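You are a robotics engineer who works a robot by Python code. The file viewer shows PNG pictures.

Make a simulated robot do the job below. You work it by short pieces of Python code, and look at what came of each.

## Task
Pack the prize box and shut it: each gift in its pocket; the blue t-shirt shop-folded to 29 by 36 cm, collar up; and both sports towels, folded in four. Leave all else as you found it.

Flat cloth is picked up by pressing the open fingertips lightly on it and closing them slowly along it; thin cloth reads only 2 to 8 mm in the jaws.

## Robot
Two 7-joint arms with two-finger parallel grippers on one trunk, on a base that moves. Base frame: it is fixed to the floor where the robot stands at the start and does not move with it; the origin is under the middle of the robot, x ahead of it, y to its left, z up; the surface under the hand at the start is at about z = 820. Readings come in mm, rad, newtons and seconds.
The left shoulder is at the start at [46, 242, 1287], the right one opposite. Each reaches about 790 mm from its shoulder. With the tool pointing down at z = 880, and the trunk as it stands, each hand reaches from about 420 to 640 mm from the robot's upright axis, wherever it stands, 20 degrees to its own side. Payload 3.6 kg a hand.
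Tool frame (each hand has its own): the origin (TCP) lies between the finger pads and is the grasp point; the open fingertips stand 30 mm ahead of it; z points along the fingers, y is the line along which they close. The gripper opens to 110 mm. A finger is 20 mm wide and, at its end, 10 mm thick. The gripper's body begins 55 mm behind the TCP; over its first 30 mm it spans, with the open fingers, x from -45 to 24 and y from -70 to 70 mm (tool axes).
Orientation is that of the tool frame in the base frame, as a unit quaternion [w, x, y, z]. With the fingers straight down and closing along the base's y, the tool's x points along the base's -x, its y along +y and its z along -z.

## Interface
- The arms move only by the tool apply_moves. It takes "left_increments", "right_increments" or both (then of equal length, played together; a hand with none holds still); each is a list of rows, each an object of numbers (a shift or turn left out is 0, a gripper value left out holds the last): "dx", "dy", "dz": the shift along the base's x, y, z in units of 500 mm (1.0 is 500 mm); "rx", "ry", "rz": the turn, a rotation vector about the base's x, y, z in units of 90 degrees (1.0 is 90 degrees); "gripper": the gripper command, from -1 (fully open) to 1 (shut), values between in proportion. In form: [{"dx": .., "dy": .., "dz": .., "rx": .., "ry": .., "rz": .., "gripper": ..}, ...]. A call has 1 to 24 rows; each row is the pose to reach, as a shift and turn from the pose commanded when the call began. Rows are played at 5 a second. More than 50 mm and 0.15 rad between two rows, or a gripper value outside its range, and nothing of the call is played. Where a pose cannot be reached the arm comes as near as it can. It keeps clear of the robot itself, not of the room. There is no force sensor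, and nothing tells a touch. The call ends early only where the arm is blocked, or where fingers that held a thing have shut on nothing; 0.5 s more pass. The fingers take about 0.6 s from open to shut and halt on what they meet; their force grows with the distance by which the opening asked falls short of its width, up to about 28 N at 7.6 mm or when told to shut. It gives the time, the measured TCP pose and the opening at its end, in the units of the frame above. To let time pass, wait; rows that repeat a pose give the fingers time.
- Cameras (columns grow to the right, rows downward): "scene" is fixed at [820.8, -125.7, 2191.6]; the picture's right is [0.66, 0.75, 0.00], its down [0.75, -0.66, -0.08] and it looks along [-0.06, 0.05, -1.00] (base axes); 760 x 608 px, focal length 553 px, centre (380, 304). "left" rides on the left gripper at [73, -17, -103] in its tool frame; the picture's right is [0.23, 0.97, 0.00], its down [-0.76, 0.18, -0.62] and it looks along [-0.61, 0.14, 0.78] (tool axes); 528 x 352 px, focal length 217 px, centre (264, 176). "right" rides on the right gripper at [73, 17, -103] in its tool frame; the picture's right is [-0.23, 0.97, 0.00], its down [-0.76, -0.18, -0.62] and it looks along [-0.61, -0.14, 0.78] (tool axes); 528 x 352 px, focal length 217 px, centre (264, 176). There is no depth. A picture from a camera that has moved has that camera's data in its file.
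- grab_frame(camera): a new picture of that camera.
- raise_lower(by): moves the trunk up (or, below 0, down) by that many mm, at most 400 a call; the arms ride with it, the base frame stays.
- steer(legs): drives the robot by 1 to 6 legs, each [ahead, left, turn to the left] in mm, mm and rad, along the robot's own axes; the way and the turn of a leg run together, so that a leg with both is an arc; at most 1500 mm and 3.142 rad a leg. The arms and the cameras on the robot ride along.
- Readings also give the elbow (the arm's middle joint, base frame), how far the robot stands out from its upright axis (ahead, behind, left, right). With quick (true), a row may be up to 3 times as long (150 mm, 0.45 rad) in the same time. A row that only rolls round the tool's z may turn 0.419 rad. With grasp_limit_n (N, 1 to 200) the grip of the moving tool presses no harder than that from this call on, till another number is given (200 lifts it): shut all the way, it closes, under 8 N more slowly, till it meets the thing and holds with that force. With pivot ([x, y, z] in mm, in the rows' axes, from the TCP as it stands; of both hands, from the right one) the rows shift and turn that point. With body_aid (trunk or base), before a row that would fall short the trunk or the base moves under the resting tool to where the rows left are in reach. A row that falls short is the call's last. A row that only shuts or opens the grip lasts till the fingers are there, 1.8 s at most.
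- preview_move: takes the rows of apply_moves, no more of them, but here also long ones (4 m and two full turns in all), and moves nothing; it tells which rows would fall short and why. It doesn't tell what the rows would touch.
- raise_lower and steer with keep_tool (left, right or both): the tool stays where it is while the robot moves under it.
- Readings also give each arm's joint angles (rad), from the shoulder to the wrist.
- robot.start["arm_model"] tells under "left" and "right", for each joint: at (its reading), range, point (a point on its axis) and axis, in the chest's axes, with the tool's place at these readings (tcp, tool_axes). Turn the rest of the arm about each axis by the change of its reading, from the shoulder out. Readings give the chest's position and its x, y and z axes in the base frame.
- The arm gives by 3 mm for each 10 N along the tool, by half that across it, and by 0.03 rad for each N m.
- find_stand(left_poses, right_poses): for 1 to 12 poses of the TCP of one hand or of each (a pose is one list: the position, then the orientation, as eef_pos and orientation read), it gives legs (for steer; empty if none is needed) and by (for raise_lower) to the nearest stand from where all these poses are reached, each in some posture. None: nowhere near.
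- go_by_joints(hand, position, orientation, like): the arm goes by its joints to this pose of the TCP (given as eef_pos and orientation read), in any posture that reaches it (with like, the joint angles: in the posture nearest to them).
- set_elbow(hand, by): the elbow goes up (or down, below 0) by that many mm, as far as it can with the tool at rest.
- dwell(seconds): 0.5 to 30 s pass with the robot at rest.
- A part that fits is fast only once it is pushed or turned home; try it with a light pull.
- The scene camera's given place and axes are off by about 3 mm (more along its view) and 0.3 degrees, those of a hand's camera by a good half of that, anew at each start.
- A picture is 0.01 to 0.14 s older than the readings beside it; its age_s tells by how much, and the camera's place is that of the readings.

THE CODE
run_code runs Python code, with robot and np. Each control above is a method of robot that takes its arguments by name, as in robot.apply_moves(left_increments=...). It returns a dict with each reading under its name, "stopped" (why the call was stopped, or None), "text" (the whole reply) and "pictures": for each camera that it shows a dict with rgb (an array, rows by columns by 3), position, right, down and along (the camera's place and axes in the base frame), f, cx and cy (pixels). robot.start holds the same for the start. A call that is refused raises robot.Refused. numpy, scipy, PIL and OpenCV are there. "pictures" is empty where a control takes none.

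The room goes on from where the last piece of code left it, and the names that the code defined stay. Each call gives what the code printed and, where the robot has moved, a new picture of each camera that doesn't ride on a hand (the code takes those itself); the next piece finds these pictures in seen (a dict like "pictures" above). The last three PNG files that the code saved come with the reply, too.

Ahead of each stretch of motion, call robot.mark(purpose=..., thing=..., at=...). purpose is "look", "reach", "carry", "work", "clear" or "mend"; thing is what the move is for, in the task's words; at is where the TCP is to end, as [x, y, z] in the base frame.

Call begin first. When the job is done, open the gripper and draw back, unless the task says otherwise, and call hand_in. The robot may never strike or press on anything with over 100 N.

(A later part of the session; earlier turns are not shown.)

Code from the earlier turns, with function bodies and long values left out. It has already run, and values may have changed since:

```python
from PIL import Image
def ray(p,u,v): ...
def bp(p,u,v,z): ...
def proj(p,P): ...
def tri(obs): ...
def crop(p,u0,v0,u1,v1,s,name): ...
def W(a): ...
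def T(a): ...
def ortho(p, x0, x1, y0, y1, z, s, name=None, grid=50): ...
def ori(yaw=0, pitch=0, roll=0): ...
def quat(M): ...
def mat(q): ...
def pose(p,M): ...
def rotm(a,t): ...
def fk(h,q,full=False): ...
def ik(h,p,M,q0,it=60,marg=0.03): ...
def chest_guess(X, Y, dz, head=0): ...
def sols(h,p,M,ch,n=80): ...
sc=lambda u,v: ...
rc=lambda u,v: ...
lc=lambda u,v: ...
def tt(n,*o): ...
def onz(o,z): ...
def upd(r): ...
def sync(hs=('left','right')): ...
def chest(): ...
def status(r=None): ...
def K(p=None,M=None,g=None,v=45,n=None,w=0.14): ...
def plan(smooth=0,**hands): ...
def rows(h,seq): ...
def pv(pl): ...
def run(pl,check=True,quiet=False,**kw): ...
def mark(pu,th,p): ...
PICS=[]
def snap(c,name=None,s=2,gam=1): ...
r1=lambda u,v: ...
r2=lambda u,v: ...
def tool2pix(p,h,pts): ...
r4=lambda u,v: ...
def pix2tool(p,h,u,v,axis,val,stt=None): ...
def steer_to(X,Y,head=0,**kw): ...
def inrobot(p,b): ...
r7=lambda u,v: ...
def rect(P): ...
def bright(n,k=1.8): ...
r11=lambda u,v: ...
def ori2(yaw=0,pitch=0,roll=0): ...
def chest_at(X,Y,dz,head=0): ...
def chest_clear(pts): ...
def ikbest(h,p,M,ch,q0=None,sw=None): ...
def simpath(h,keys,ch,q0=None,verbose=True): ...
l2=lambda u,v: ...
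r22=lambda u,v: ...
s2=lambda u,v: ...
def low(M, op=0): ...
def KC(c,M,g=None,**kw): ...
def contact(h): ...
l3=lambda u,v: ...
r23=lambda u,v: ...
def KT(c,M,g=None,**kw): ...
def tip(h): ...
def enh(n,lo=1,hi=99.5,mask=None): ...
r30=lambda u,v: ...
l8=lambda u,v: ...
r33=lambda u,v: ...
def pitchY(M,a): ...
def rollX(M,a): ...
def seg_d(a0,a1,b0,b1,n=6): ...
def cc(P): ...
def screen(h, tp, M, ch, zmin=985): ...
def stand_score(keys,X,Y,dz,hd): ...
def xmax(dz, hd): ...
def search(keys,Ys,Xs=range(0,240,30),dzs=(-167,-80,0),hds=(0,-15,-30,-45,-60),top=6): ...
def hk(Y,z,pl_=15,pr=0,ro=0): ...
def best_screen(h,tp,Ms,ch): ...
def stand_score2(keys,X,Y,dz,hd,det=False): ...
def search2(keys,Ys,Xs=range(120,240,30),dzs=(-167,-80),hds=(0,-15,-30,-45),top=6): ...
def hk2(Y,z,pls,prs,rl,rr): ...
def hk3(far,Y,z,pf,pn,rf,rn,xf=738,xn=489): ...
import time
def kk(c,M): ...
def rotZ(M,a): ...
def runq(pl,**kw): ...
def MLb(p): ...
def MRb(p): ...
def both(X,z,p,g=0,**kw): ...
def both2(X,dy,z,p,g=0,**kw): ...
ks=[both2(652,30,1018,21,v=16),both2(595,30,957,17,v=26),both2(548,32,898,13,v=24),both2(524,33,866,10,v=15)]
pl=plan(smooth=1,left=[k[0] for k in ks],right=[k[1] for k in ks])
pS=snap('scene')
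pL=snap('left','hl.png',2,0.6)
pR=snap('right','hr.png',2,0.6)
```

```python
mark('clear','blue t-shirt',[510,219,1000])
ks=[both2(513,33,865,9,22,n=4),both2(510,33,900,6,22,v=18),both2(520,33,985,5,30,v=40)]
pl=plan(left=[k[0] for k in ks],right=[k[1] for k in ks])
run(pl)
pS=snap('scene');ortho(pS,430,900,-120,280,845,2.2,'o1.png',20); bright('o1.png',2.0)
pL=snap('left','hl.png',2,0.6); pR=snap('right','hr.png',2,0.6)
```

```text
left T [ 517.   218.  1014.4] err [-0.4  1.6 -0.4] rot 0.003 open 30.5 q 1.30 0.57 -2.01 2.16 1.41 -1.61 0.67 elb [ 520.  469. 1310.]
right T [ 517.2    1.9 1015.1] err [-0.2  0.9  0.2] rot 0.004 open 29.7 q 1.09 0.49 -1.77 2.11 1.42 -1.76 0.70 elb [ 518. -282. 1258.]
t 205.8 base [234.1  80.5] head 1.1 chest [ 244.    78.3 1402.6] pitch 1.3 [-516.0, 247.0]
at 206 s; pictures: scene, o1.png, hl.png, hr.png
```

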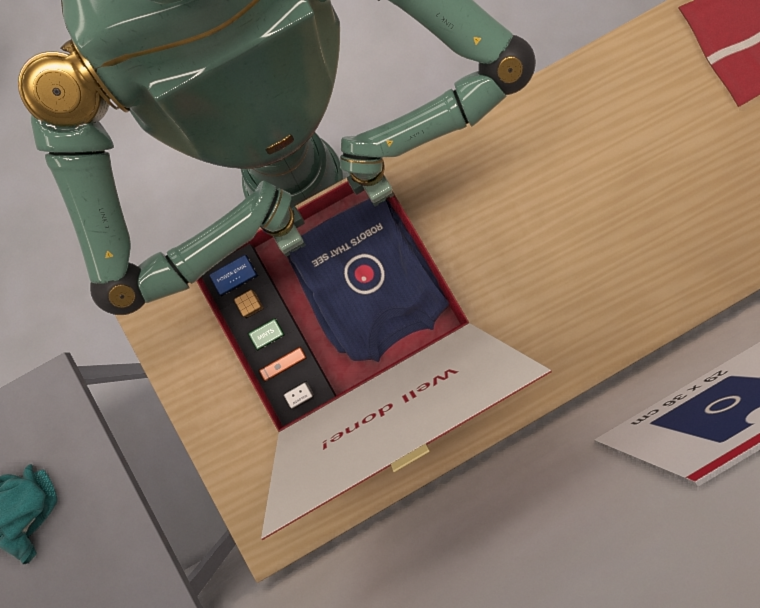

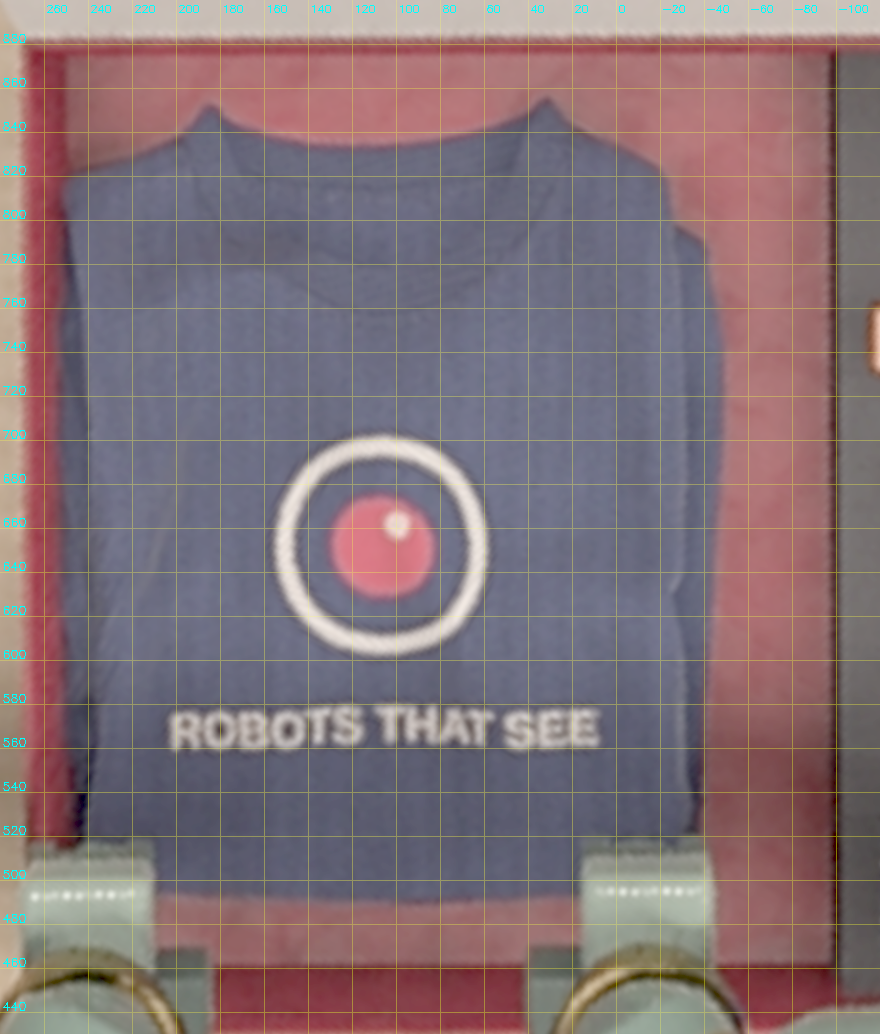

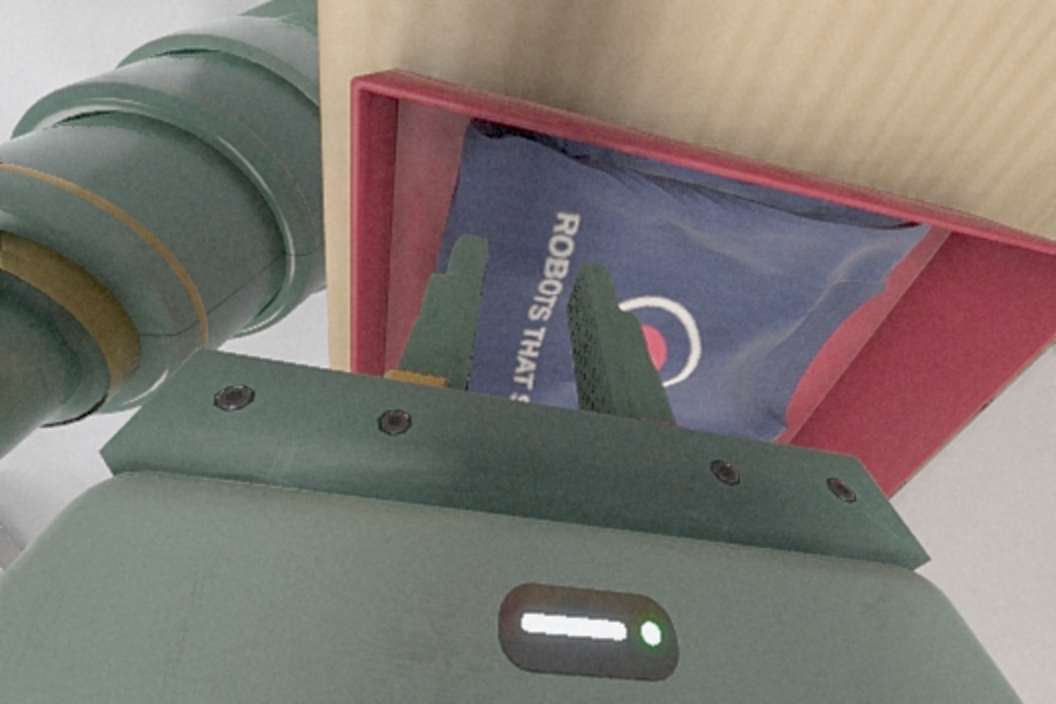

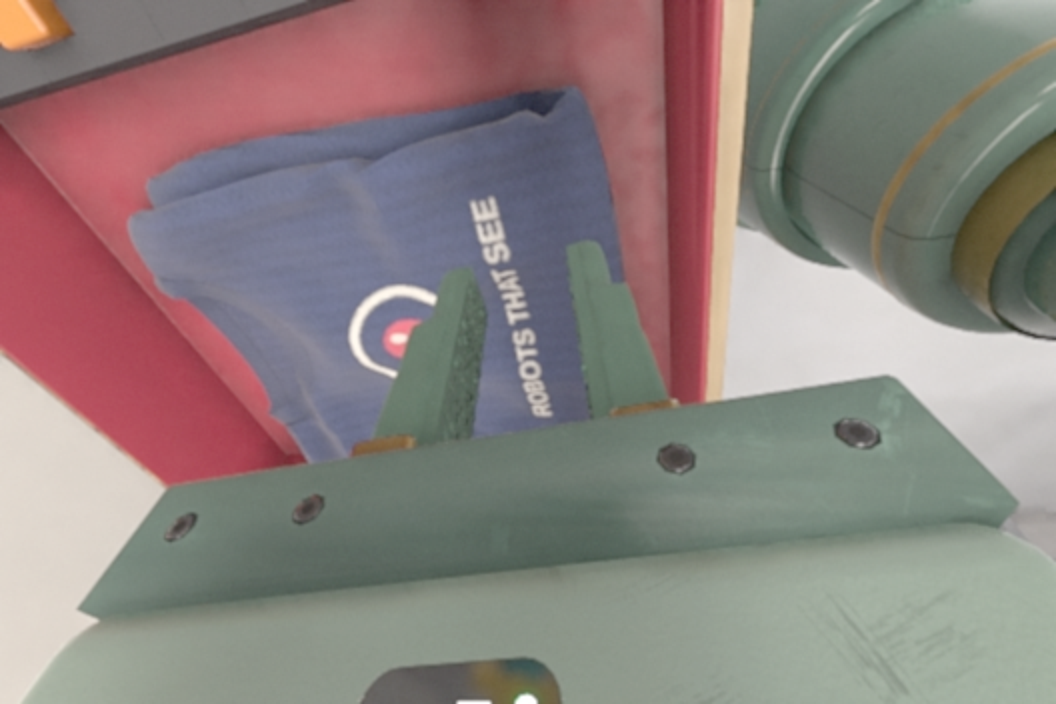

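```python
SHIRT=pS
tt('logo',(pS,364,273.5),(pR,405/2,337/2))
tt('collar tip R',(pS,377.5,361.5),(pR,172/2,297/2))
for i,p in enumerate(PICS):
    if p['cam']!='scene':
        uv=proj(p,W([950,1330,830]));w=(W([950,1330,830])-np.array(p['position']))@np.array(p['along'])
        if w>0 and 0<uv[0]<528 and 0<uv[1]<200: print(i,p['cam'],p['t'],uv.round(),T(p['position']).round(),round(w))
```

```text
logo [653.1 104.4 857.9] [array([-0.2,  0.6]), array([0.8, 0.5])]
collar tip R [851.1  37.5 836.3] [array([ 2.3, -2.6]), array([-5. , -3.8])]
85 right 145.6 [486. 170.] [ 412.  699. 1187.] 631
104 right 167.9 [455. 119.] [ 441.  647. 1446.] 774
at 206 s; pictures: none, as the robot has not moved
```

```python
ortho(PICS[104],380,1200,1000,1600,822,1.2,'o1.png',50); bright('o1.png',1.3)
crop(PICS[104],410,60,510,150,10,'c1.png')
cands=[(i,p['cam'],p['t'],T(p['position']).round()) for i,p in enumerate(PICS) if p['cam']!='scene' and T(p['position'])[1]>850]
print(cands)
ortho(PICS[102] if PICS[102]['cam']=='left' else PICS[103],380,1200,1000,1600,822,1.2,'o2.png',50); bright('o2.png',1.3)
```

```text
[(44, 'left', 94.5, array([ 599.,  863., 1091.])), (52, 'left', 110.6, array([840., 906., 953.])), (55, 'left', 113.4, array([851., 917., 925.])), (59, 'left', 115.9, array([ 632.,  916., 1093.])), (62, 'left', 124.8, array([457., 916., 893.])), (65, 'left', 128.8, array([ 485.,  894., 1050.])), (87, 'left', 148.7, array([663., 881., 965.])), (88, 'right', 148.7, array([445., 931., 979.])), (90, 'left', 151.4, array([ 666.,  906., 1036.])), (91, 'right', 151.4, array([ 441.,  911., 1052.]))]
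at 206 s; pictures: o1.png, c1.png, o2.png
```

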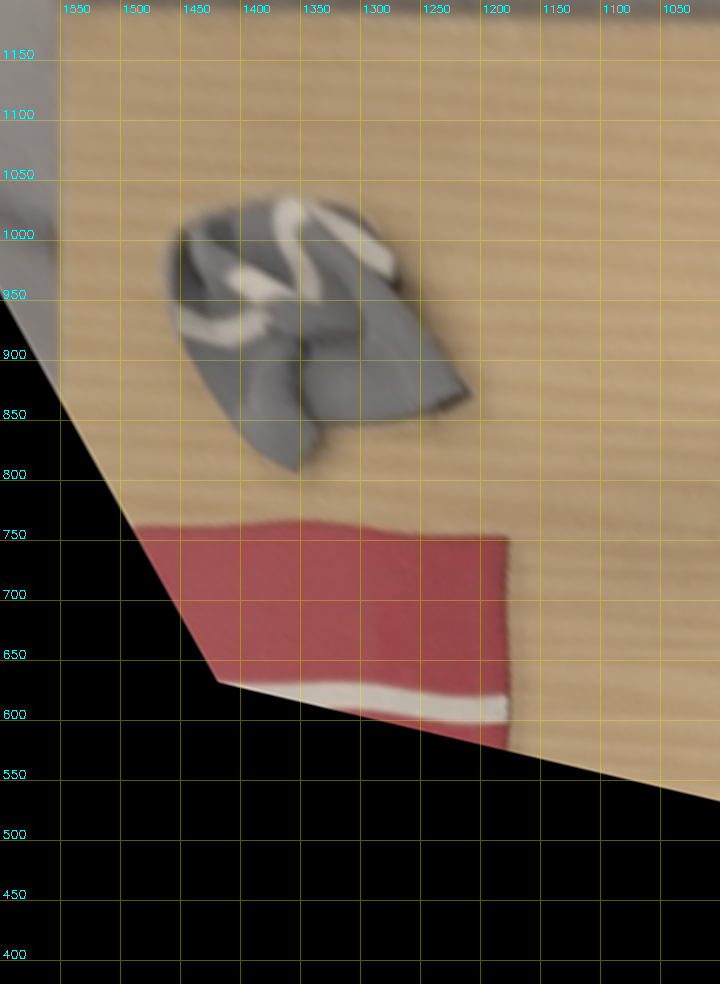

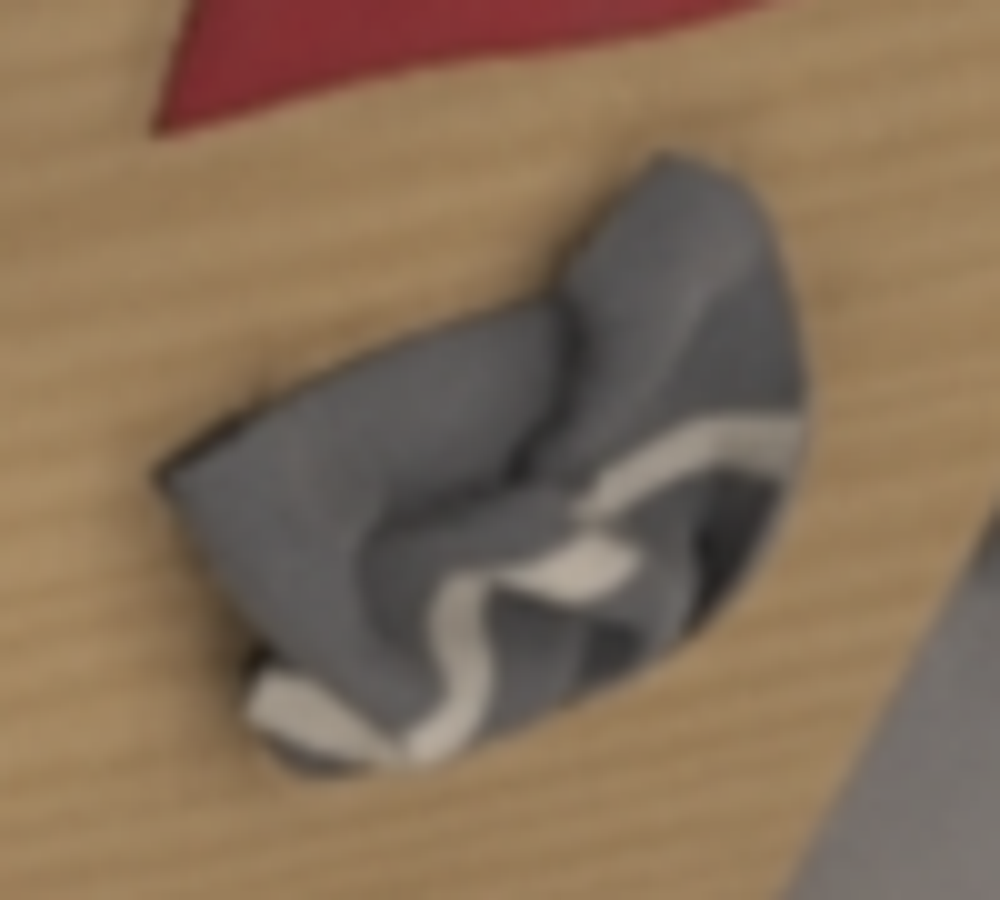

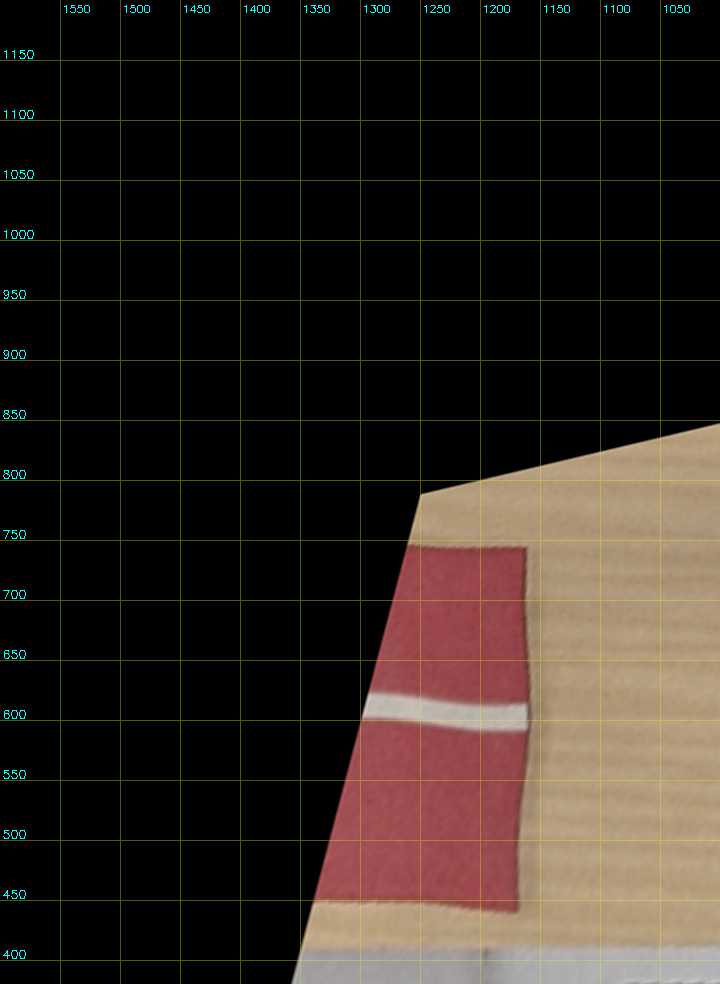

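```python
good=[]
for i,p in enumerate(PICS):
    if p['cam']!='scene':
        for P in ([600,1480,822],[750,1480,822],[440,1480,822]):
            uv=proj(p,W(P));w=(W(P)-np.array(p['position']))@np.array(p['along'])
            if w>0 and 0<uv[0]<528 and 0<uv[1]<352: good.append(i);print(i,p['cam'],p['t'],P,uv.round(),T(p['position']).round(),round(w));break
for c in ('left','right'):
    p=robot.start['pictures'][c]
    uv=proj(p,W([600,1480,822]));print('start',c,uv.round(),T(p['position']).round())
ims=[PICS[i]['rgb'] for i in good[:6]]
if ims:
    while len(ims)%2: ims.append(ims[0]*0)
    Image.fromarray(np.vstack([np.hstack(ims[i:i+2]) for i in range(0,len(ims),2)])).save('m.png')
```

```text
26 left 71.6 [600, 1480, 822] [379. 214.] [ 345.  768. 1123.] 711
28 left 74.0 [600, 1480, 822] [383. 271.] [357. 771. 948.] 622
30 left 77.0 [600, 1480, 822] [385. 276.] [355. 770. 928.] 614
35 left 81.9 [750, 1480, 822] [493. 296.] [ 417.  830. 1141.] 512
66 right 128.8 [600, 1480, 822] [460. 338.] [ 553.  326. 1058.] 765
104 right 167.9 [750, 1480, 822] [526.  44.] [ 441.  647. 1446.] 645
107 right 177.3 [600, 1480, 822] [355. 302.] [ 653.  -97. 1439.] 1377
110 right 182.0 [600, 1480, 822] [389. 344.] [ 755. -103. 1286.] 1191
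113 right 185.6 [750, 1480, 822] [326. 349.] [ 615. -104. 1148.] 1238
119 right 193.3 [600, 1480, 822] [386. 341.] [ 736.  -64. 1286.] 1175
122 right 196.7 [750, 1480, 822] [325. 346.] [ 606.  -54. 1147.] 1211
start left [568. 301.] [ 283.  -19. 1188.]
start right [1328.  139.] [ 372. -328. 1137.]
at 206 s; pictures: m.png
```

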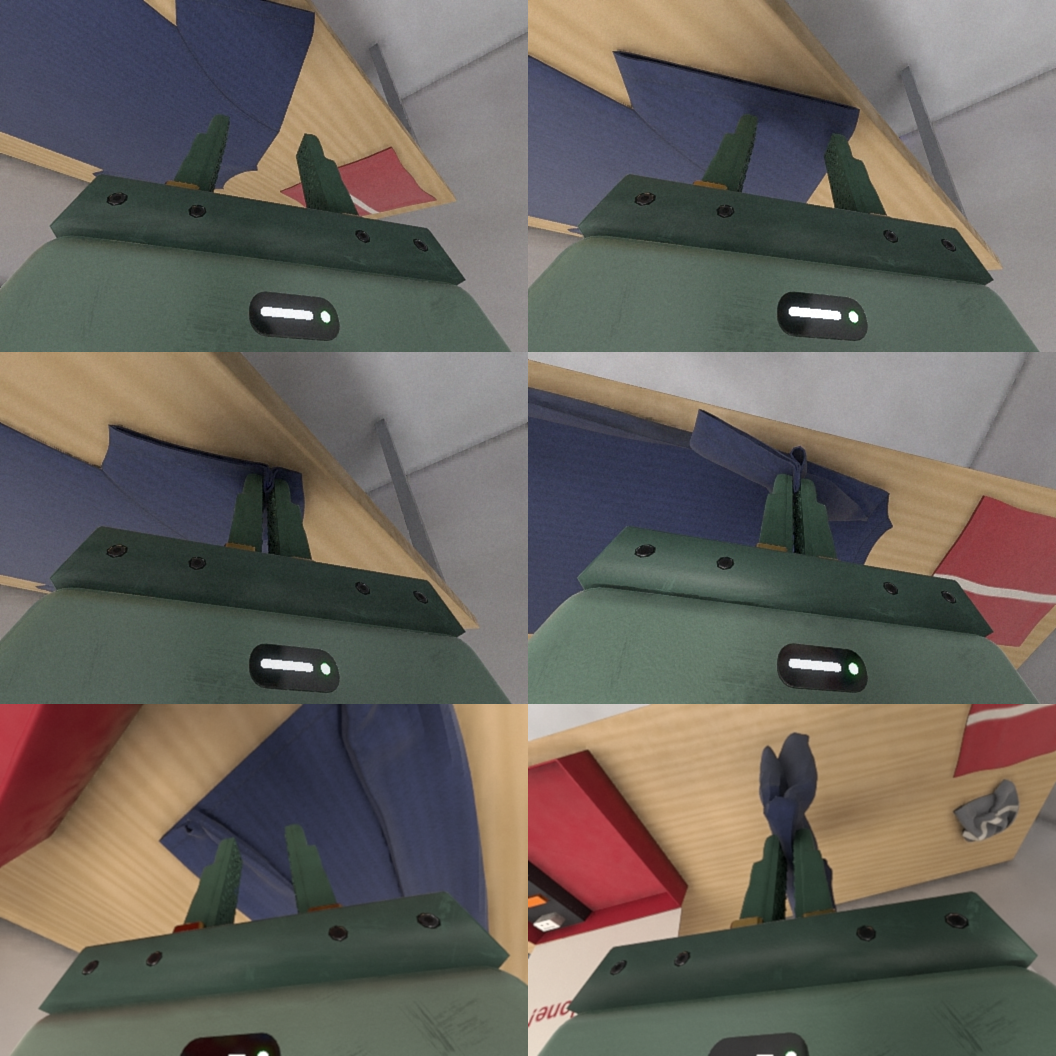

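```python
def oriF(dang,lean,tilt,flip):
    # closing axis along the fold direction dang (deg, table frame); lean>0: fingers point back against the fold direction
    return rotZ(ori(180*flip,tilt,-lean),dang-90)
def foldkeys(pa,pb,dang,L,rel=(28,),tilts=(0,12,-12,22,-22)):
    d=np.array([np.cos(np.radians(dang)),np.sin(np.radians(dang)),0]);out=[]
    for s,z,ls in ((0,823,(0,)),(L,835,rel),(0.5*L,823+0.36*L,(0,20,-15,35))):
        out.append({h:(list(np.array([p[0],p[1],z])+d*s),[oriF(dang,l,t,f) for l in ls for t in (tilts if s!=0.5*L else (0,20,-20)) for f in (0,1)]) for h,p in (('left',pa),('right',pb))})
    return out
def search3(keys,Ys,Xs,dzs,hds,top=4):
    out=[]
    for dz in dzs:
        for hd in hds:
            for X in Xs:
                if X>xmax(dz,hd):continue
                for Y in Ys:
                    if np.hypot(X-445,Y-1480)<352: continue
                    out.append((round(stand_score2(keys,X,Y,dz,hd)),X,Y,dz,hd))
    out.sort(reverse=True);return out[:top]
t0=time.time()
cases={'far->near':foldkeys((728,1450),(728,1172),180,275),
 'near->far':foldkeys((455,1450),(455,1172),0,275),
 'L->R leftfar':foldkeys((730,1450),(455,1450),-90,280),
 'L->R rightfar':foldkeys((455,1450),(730,1450),-90,280),
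 'R->L leftfar':foldkeys((730,1172),(455,1172),90,280),
 'R->L rightfar':foldkeys((455,1172),(730,1172),90,280)}
for k,v in cases.items():
    print(k,search3(v,range(1000,1600,60),range(60,250,35),(-167,-60),(-40,-20,0,20,40)),round(time.time()-t0))
```

```text
far->near [(18, 130, 1300, -60, 0), (11, 130, 1240, -60, 0), (9, 165, 1240, -60, 0), (5, 165, 1000, -167, 20)] 2
near->far [(2, 200, 1120, -167, 0), (-2, 165, 1240, -167, 0), (-5, 165, 1180, -167, 0), (-16, 200, 1060, -167, 0)] 5
L->R leftfar [(-8, 165, 1240, -167, 0), (-18, 130, 1240, -167, 0), (-21, 95, 1420, -167, -40), (-24, 60, 1420, -167, -40)] 6
L->R rightfar [(-8, 130, 1060, -167, 40), (-9, 165, 1060, -167, 40), (-16, 165, 1180, -167, 20), (-16, 130, 1180, -167, 20)] 8
R->L leftfar [(-13, 95, 1540, -167, -40), (-22, 95, 1420, -167, -20), (-25, 60, 1420, -167, -20), (-27, 95, 1300, -167, 0)] 10
R->L rightfar [(-11, 165, 1240, -167, 20), (-13, 130, 1180, -167, 40), (-13, 95, 1180, -167, 40), (-14, 165, 1180, -167, 40)] 12
at 206 s; pictures: none, as the robot has not moved
```

```python
t0=time.time()
def foldkeys2(pa,pb,dang,L,rel=(28,),tl=(0,12,22),tr=(0,-12,-22),fl=(0,1),fr=(0,1)):
    d=np.array([np.cos(np.radians(dang)),np.sin(np.radians(dang)),0]);out=[]
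    for s,z,ls in ((0,823,(0,)),(L,835,rel),(0.5*L,823+0.36*L,(0,20,-15,35))):
        out.append({h:(list(np.array([p[0],p[1],z])+d*s),[oriF(dang,l,t,f) for l in ls for t in tt_ for f in ff]) for h,p,tt_,ff in (('left',pa,tl,fl),('right',pb,tr,fr))})
    return out
xa,xb=577,455
cases={'L->R leftfar':foldkeys((xa,1450),(xb,1450),-90,280),
 'L->R rightfar':foldkeys((xb,1450),(xa,1450),-90,280),
 'R->L leftfar':foldkeys((xa,1172),(xb,1172),90,280),
 'R->L rightfar':foldkeys((xb,1172),(xa,1172),90,280)}
for k,v in cases.items():
    res=search3(v,range(900,1700,60),range(-50,220,35),(-167,-60),(-60,-40,-20,0,20,40,60))
    print(k,res,round(time.time()-t0)); print(stand_score2(v,*res[0][1:],det=True))
```

```text
L->R leftfar [(2, 90, 1500, -167, -40), (-5, 20, 1380, -167, -20), (-9, 55, 1500, -167, -40), (-10, 90, 1560, -167, -60)] 5
(np.float64(2.352046560020881), [{'left': (116, 6), 'right': (7, 8), 'sep': 174}, {'left': (2, 8), 'right': (91, 8), 'sep': 12}, {'left': (108, 12), 'right': (78, 22), 'sep': 158}])
L->R rightfar [(6, 125, 1020, -167, 40), (3, 160, 1020, -167, 40), (0, 90, 1020, -167, 40), (-2, 125, 960, -167, 60)] 11
(np.float64(5.732574985620147), [{'left': (98, 8), 'right': (10, 8), 'sep': 12}, {'left': (6, 4), 'right': (115, 6), 'sep': 140}, {'left': (90, 16), 'right': (102, 20), 'sep': 214}])
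R->L leftfar [(3, 125, 1680, -167, -60), (-4, 90, 1680, -167, -60), (-6, 90, 1560, -167, -40), (-10, 55, 1560, -167, -40)] 17
(np.float64(3.2563672570011875), [{'left': (24, 6), 'right': (60, 6), 'sep': 12}, {'left': (95, 8), 'right': (3, 6), 'sep': 177}, {'left': (117, 22), 'right': (59, 14), 'sep': 214}])
R->L rightfar [(8, 160, 1020, -167, 60), (3, 125, 1020, -167, 60), (0, 160, 1140, -167, 40), (0, 125, 1140, -167, 40)] 23
(np.float64(8.21297348644191), [{'left': (9, 2), 'right': (75, 8), 'sep': 140}, {'left': (69, 6), 'right': (8, 6), 'sep': 12}, {'left': (67, 20), 'right': (117, 16), 'sep': 214}])
at 206 s; pictures: none, as the robot has not moved
```

```python
def foldkeys3(pa,pb,dang,L,rel=(28,),tilts=(0,12,-12,22,-22),H=165):
    d=np.array([np.cos(np.radians(dang)),np.sin(np.radians(dang)),0]);out=[]
    for s,z,ls in ((0,823,(0,)),(L,835,rel),(0,823+H,(0,20,-15))):
        out.append({h:(list(np.array([p[0],p[1],z])+d*s),[oriF(dang,l,t,f) for l in ls for t in (tilts if z<900 else (0,20,-20)) for f in (0,1)]) for h,p in (('left',pa),('right',pb))})
    return out
t0=time.time()
f1=foldkeys3((735,1450),(735,1172),180,210)
print('fold1',search3(f1,range(1180,1400,30),range(100,220,15),(-167,-110,-60),(-15,0,15),top=6))
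xa,xb=647,525
cases={'L->R leftfar':foldkeys3((xa,1450),(xb,1450),-90,210),
 'L->R rightfar':foldkeys3((xb,1450),(xa,1450),-90,210),
 'R->L leftfar':foldkeys3((xa,1172),(xb,1172),90,210),
 'R->L rightfar':foldkeys3((xb,1172),(xa,1172),90,210)}
for k,v in cases.items():
    res=search3(v,range(1000,1600,50),range(70,220,30),(-167,-90),(-40,-20,0,20,40))
    print(k,res,round(time.time()-t0)); print(stand_score2(v,*res[0][1:],det=True))
    print('   both',search3(f1+v,range(1150,1450,30),range(100,220,20),(-167,-90),(-20,-10,0,10,20),top=2))
```

```text
fold1 [(46, 175, 1240, -60, 0), (42, 190, 1210, -60, 0), (40, 175, 1210, -60, 0), (40, 145, 1270, -110, 0), (40, 130, 1300, -110, 0), (40, 115, 1330, -167, 0)]
L->R leftfar [(6, 100, 1400, -167, -20), (5, 70, 1400, -167, -20), (3, 100, 1400, -90, -20), (0, 100, 1550, -167, -40)] 6
(np.float64(6.384349816937402), [{'left': (107, 4), 'right': (6, 8), 'sep': 49}, {'left': (28, 8), 'right': (92, 8), 'sep': 12}, {'left': (112, 12), 'right': (34, 10), 'sep': 126}])
   both [(-20, 120, 1330, -90, -10), (-22, 120, 1300, -90, -10)]
L->R rightfar [(12, 190, 1050, -167, 40), (12, 160, 1050, -167, 40), (12, 130, 1050, -167, 40), (7, 190, 1100, -90, 40)] 15
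(np.float64(11.999999999999929), [{'left': (95, 8), 'right': (31, 8), 'sep': 12}, {'left': (17, 4), 'right': (112, 2), 'sep': 103}, {'left': (101, 16), 'right': (65, 6), 'sep': 126}])
   both [(-1, 180, 1210, -90, 20), (-1, 180, 1180, -90, 20)]
R->L leftfar [(9, 70, 1450, -167, -20), (6, 100, 1550, -167, -40), (1, 70, 1550, -167, -40), (-3, 100, 1300, -90, 0)] 23
(np.float64(8.61620689994146), [{'left': (9, 6), 'right': (93, 6), 'sep': 9}, {'left': (103, 2), 'right': (12, 6), 'sep': 49}, {'left': (49, 8), 'right': (103, 14), 'sep': 64}])
   both [(-3, 100, 1300, -90, 0), (-20, 120, 1330, -90, -10)]
R->L rightfar [(13, 190, 1100, -167, 40), (12, 190, 1100, -90, 40), (12, 160, 1100, -167, 40), (12, 100, 1200, -167, 20)] 31
(np.float64(13.44675667101729), [{'left': (13, 2), 'right': (114, 8), 'sep': 140}, {'left': (92, 6), 'right': (36, 2), 'sep': 49}, {'left': (34, 7), 'right': (104, 4), 'sep': 101}])
   both [(-10, 140, 1270, -167, 20), (-18, 160, 1270, -167, 20)]
at 206 s; pictures: none, as the robot has not moved
```

```python
crop(PICS[28],350,40,480,280,4,'c1.png')
print(onz((PICS[26],373,45),0),onz((PICS[28],378,69),0))
print(onz((PICS[26],454,200),820),onz((PICS[28],473,268),820))
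xa,xb=647,525
def fk4(pa,pb,dang,L,tl,tr,rel=(30,),H=165):
    d=np.array([np.cos(np.radians(dang)),np.sin(np.radians(dang)),0]);out=[]
    for s,z,ls in ((0,823,(0,)),(L,835,rel),(0,823+H,(0,20,-15))):
        out.append({h:(list(np.array([p[0],p[1],z])+d*s),[oriF(dang,l,t,f) for l in ls for t in ts for f in fs]) for h,p,(ts,fs) in (('left',pa,tl),('right',pb,tr))})
    return out
for tl in ((0,),(8,),(15,)):
  for tr in ((0,),(-8,),(-15,)):
    v=fk4((xb,1450),(xa,1450),-90,220,(tl,(0,1)),(tr,(0,1)))
    res=search3(v,range(900,1200,40),range(130,240,25),(-60,),(30,45,60,75),top=2)
    print(tl,tr,res)
```

```text
[ 458.1 1460.2    0. ] [ 453.6 1472.5    0. ]
[ 407.8 1507.7  820. ] [ 405.7 1508.3  820. ]
(0,) (0,) [(-7, 205, 1140, -60, 30), (-9, 205, 1060, -60, 45)]
(0,) (-8,) [(-19, 205, 1140, -60, 30), (-19, 205, 1100, -60, 30)]
(0,) (-15,) [(-31, 180, 1020, -60, 45), (-32, 180, 1140, -60, 75)]
(8,) (0,) [(-19, 205, 1140, -60, 30), (-19, 205, 1060, -60, 45)]
(8,) (-8,) [(-33, 180, 1060, -60, 60), (-34, 155, 1140, -60, 60)]
(8,) (-15,) [(-31, 180, 1020, -60, 45), (-33, 180, 1060, -60, 60)]
(15,) (0,) [(-30, 205, 1100, -60, 30), (-34, 130, 1140, -60, 30)]
(15,) (-8,) [(-35, 130, 1100, -60, 45), (-36, 205, 1060, -60, 60)]
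(15,) (-15,) [(-31, 180, 1020, -60, 45), (-35, 130, 1100, -60, 45)]
at 206 s; pictures: c1.png
```

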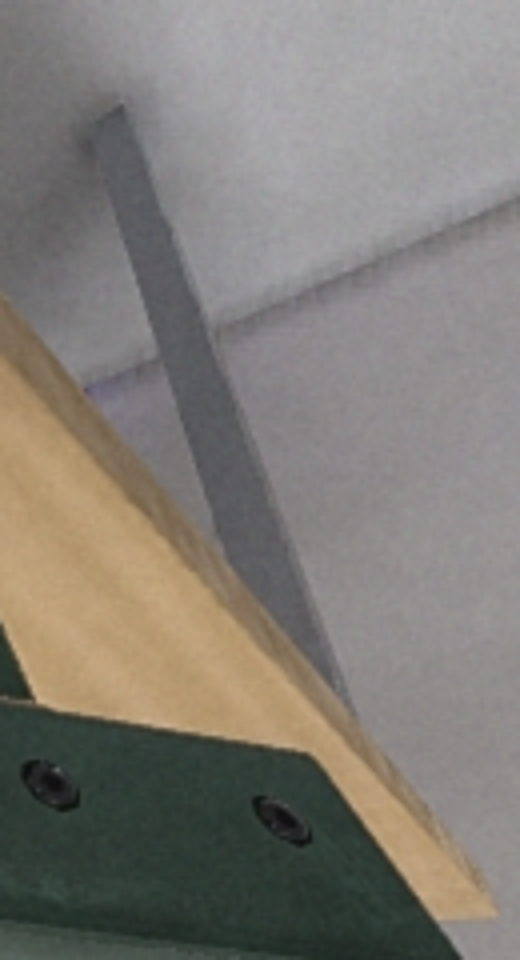

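```python
def search3(keys,Ys,Xs,dzs,hds,top=4):
    out=[]
    for dz in dzs:
        for hd in hds:
            for X in Xs:
                if X>xmax(dz,hd):continue
                for Y in Ys:
                    if np.hypot(X-425,Y-1435)<335: continue
                    out.append((round(stand_score2(keys,X,Y,dz,hd)),X,Y,dz,hd))
    out.sort(reverse=True);return out[:top]
xa,xb=650,522
for tl,tr in (((-10,),(0,)),((-18,),(-8,)),((-25,),(-15,)),((-20,),(0,))):
    v=fk4((xb,1450),(xa,1450),-90,220,(tl,(0,1)),(tr,(0,1)))
    res=search3(v,range(940,1250,30),range(130,240,20),(-60,-120),(20,30,45,60),top=3)
    print(tl,tr,res)
    v=fk4((xb,1172),(xa,1172),90,220,(tuple(-x for x in tl),(0,1)),(tuple(-x for x in tr),(0,1)))
    res=search3(v,range(940,1350,30),range(130,240,20),(-60,-120),(10,20,30,45,60),top=3)
    print('   R->L',res)
print('fold1',search3(f1,range(1150,1400,20),range(100,220,10),(-120,-90,-60),(-10,0,10),top=6))
```

```text
(-10,) (0,) [(6, 190, 1120, -120, 30), (2, 190, 1180, -120, 20), (2, 170, 1180, -120, 20)]
   R->L [(4, 190, 1180, -120, 30), (2, 170, 1180, -120, 30), (-2, 210, 1120, -60, 45)]
(-18,) (-8,) [(8, 190, 1120, -120, 30), (7, 170, 1120, -120, 30), (6, 210, 1060, -60, 45)]
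   R->L [(9, 190, 1090, -120, 45), (4, 170, 1180, -120, 30), (3, 190, 1180, -120, 30)]
(-25,) (-15,) [(12, 190, 970, -120, 60), (10, 210, 1060, -60, 45), (10, 150, 1120, -120, 30)]
   R->L [(11, 170, 1090, -120, 45), (8, 190, 1030, -120, 60), (6, 150, 1090, -120, 45)]
(-20,) (0,) [(6, 190, 1060, -120, 45), (5, 190, 1120, -120, 30), (5, 190, 970, -120, 60)]
   R->L [(4, 190, 1030, -120, 60), (2, 190, 1120, -120, 45), (2, 170, 1180, -120, 30)]
fold1 [(41, 160, 1230, -90, 0), (40, 180, 1190, -60, 0), (40, 160, 1190, -90, 0), (40, 150, 1230, -90, 0), (38, 130, 1230, -120, 0), (36, 190, 1190, -60, 0)]
at 206 s; pictures: none, as the robot has not moved
```

```python
mark('reach','red sports towel (far corners)',[730,1450,853])
r=steer_to(158,1222,0)
MLt=ori(-90,18,0); MRt=ori(90,18,0)
pl=plan(left=[KT([705,1440,1090],MLt,26)],right=[KT([705,1160,1090],ori(90,18,8),26)])
run(pl)
pL=snap('left','hl.png',2,0.8); pR=snap('right','hr.png',2,0.8)
ortho(pL,380,1100,1100,1540,822,1.5,'ol.png',50); ortho(pR,380,1100,1100,1540,822,1.5,'or.png',50)
im=np.hstack([np.array(Image.open('ol.png')),np.array(Image.open('or.png'))]); Image.fromarray(np.clip(im*1.3,0,255).astype(np.uint8)).save('olr.png')
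snap('left','hl.png',2,0.8); snap('right','hr.png',2,0.8)
```

```text
left T [ 446.1 1375.  1014.5] err [0. 0. 0.] rot 0.000 open 30.5 q 1.30 0.57 -2.01 2.16 1.41 -1.61 0.67 elb [ 453. 1626. 1310.]
right T [ 443.4 1159.4 1014.6] err [0. 0. 0.] rot 0.000 open 29.7 q 1.09 0.49 -1.77 2.10 1.41 -1.76 0.70 elb [ 441.  876. 1257.]
t 213.5 base [ 163.1 1237.6] head -0.1 chest [ 170.9 1239.  1402.5] pitch 1.3 [-516.0, 247.0]
left T [ 695.9 1439.8 1118.5] err [ 0.1 -0.2 -0. ] rot 0.003 open 27.5 q 1.48 0.67 -1.73 1.60 1.59 -1.39 -0.14 elb [ 451. 1652. 1367.]
right T [ 696.2 1155.7 1118.7] err [ 0.5 -0.3  0.4] rot 0.007 open 26.7 q 1.29 0.43 -1.46 1.50 1.52 -1.50 -0.02 elb [ 473.  893. 1317.]
t 215.5 base [ 163.2 1237.5] head -0.1 chest [ 170.9 1239.1 1402.4] pitch 1.3 [-516.0, 247.0]
at 216 s; pictures: scene, olr.png, hl.png, hr.png
```

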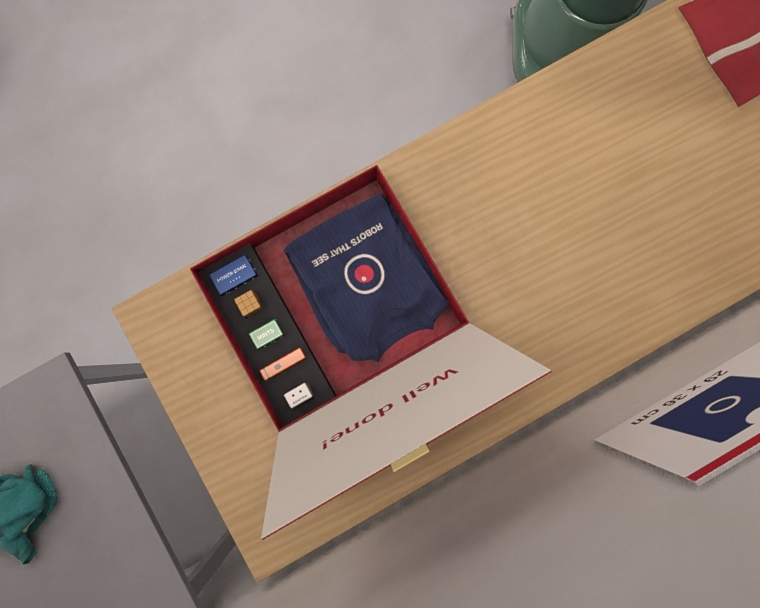

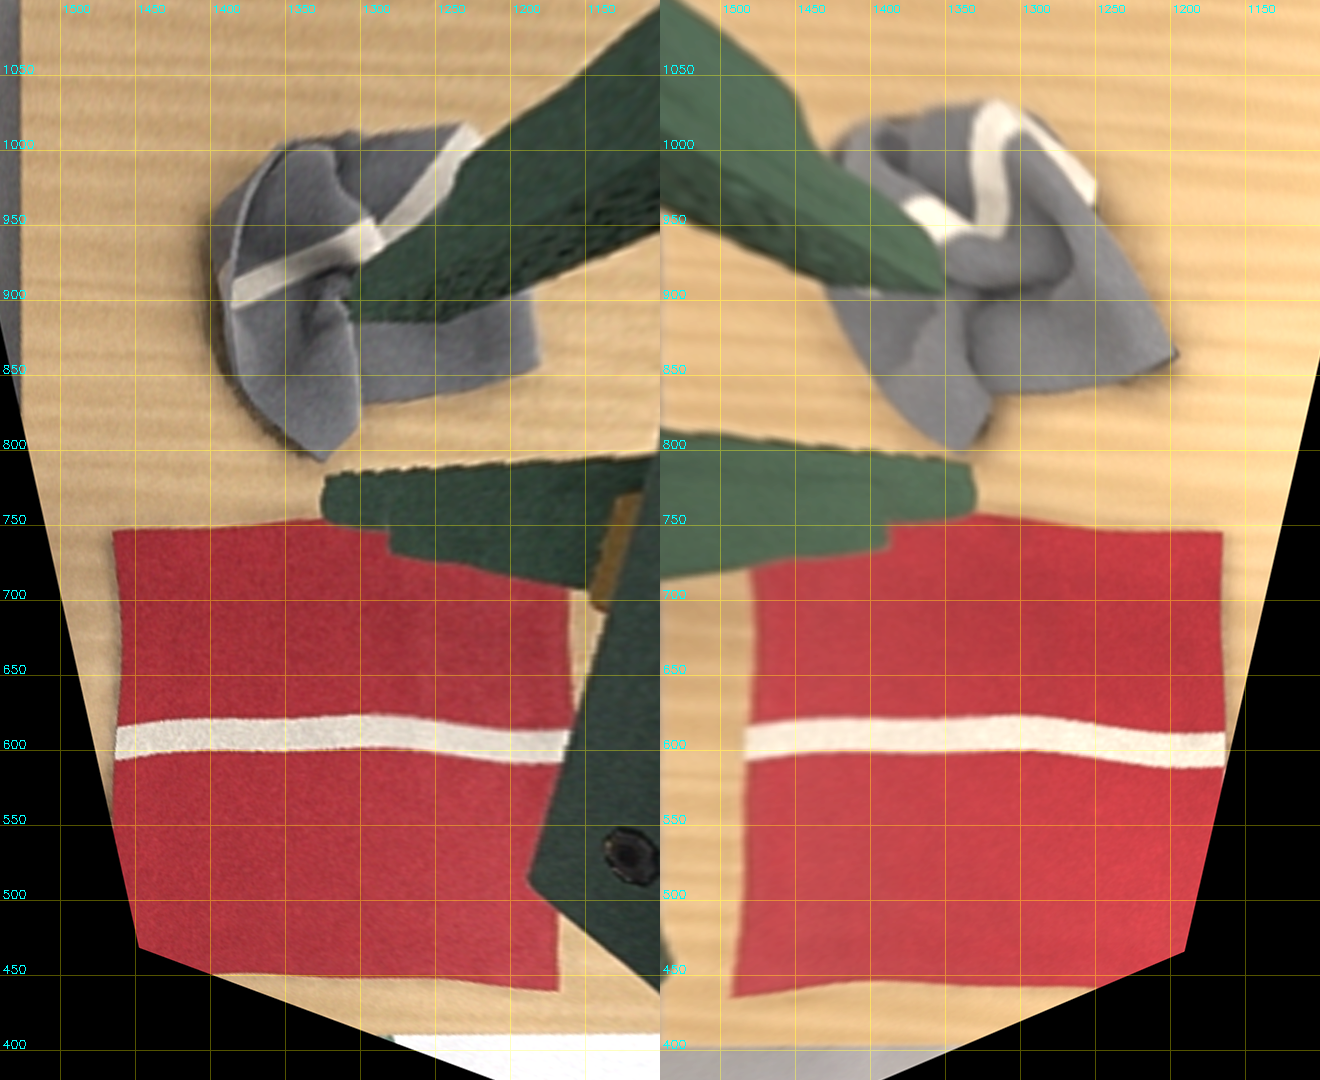

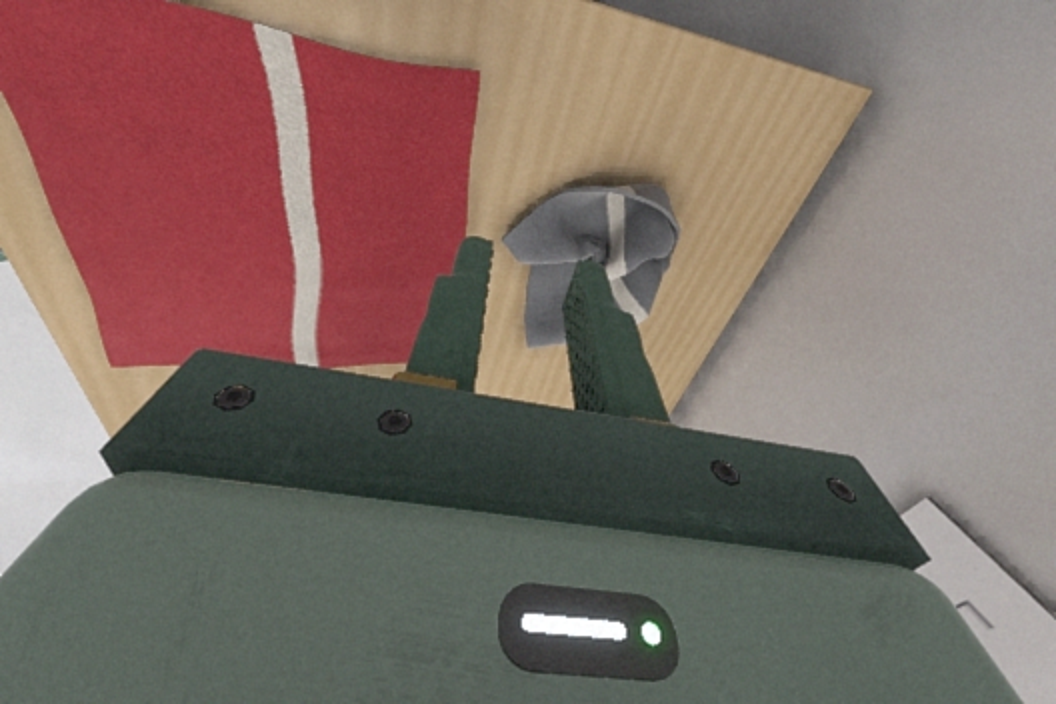

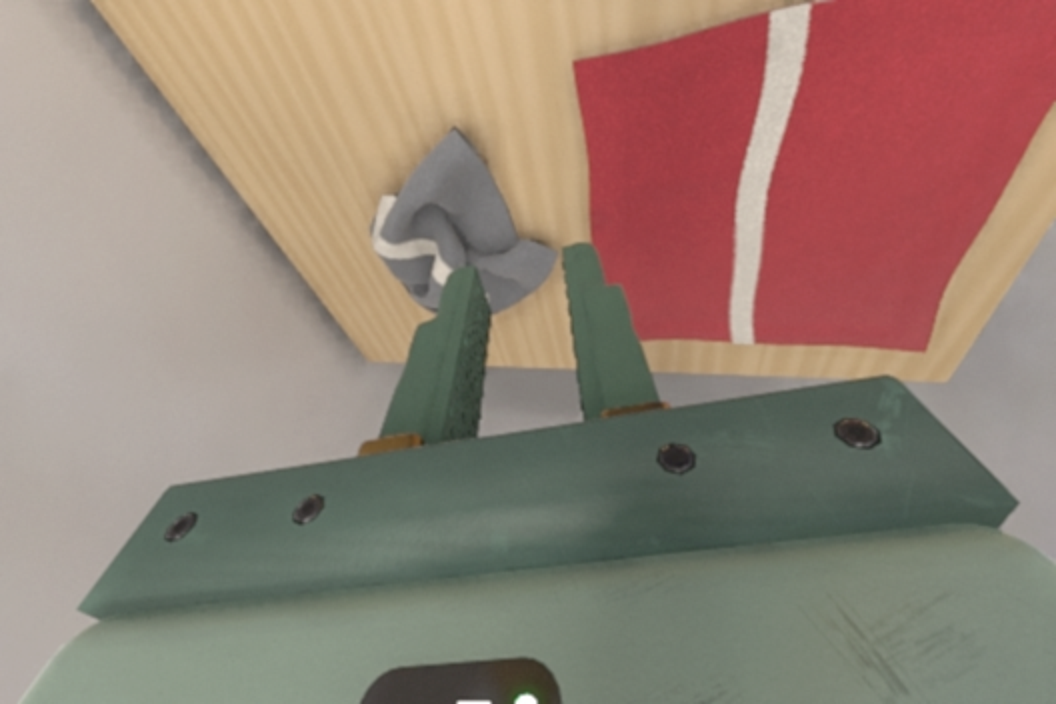

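```python
G1=(pL,pR)
tt('grey A',(pL,526/2,347/2),(pR,455/2,127/2))
tt('grey B',(pL,502/2,239/2),(pR,557/2,255/2))
r=robot.raise_lower(by=-195);upd(r);sync();status(r)
print(tip('left'),tip('right'))
pL=snap('left'); pR=snap('right')
ortho(pL,670,830,1370,1510,822,4,'ol.png',20); ortho(pR,670,830,1110,1250,822,4,'or.png',20)
im=np.hstack([np.array(Image.open('ol.png')),np.array(Image.open('or.png'))]); Image.fromarray(np.clip(im*1.3,0,255).astype(np.uint8)).save('olr.png')
snap('left','hl.png',2,0.8); snap('right','hr.png',2,0.8)
```

```text
grey A [ 851.3 1190.1  833.9] [array([1.6, 0.5]), array([ 2.2, -0.8])]
grey B [ 790.2 1332.1  835.5] [array([1.5, 0.4]), array([ 1.4, -0.4])]
left T [ 695.9 1440.1  923.7] err [0. 0. 0.] rot 0.000 open 27.5 q 1.38 0.75 -1.47 1.78 1.52 -1.61 -0.02 elb [ 465. 1672. 1131.]
right T [ 695.6 1155.8  924.2] err [0. 0. 0.] rot 0.000 open 26.7 q 1.31 0.48 -1.38 1.69 1.48 -1.64 0.13 elb [ 498.  877. 1101.]
t 218.5 base [ 163.2 1237.5] head -0.1 chest [ 209.  1239.1 1208.5] pitch 7.4 [-321.0, 442.0]
[ 705.1 1440.   895.1] [ 704.9 1159.7  895.9]
at 219 s; pictures: scene, olr.png, hl.png, hr.png
```

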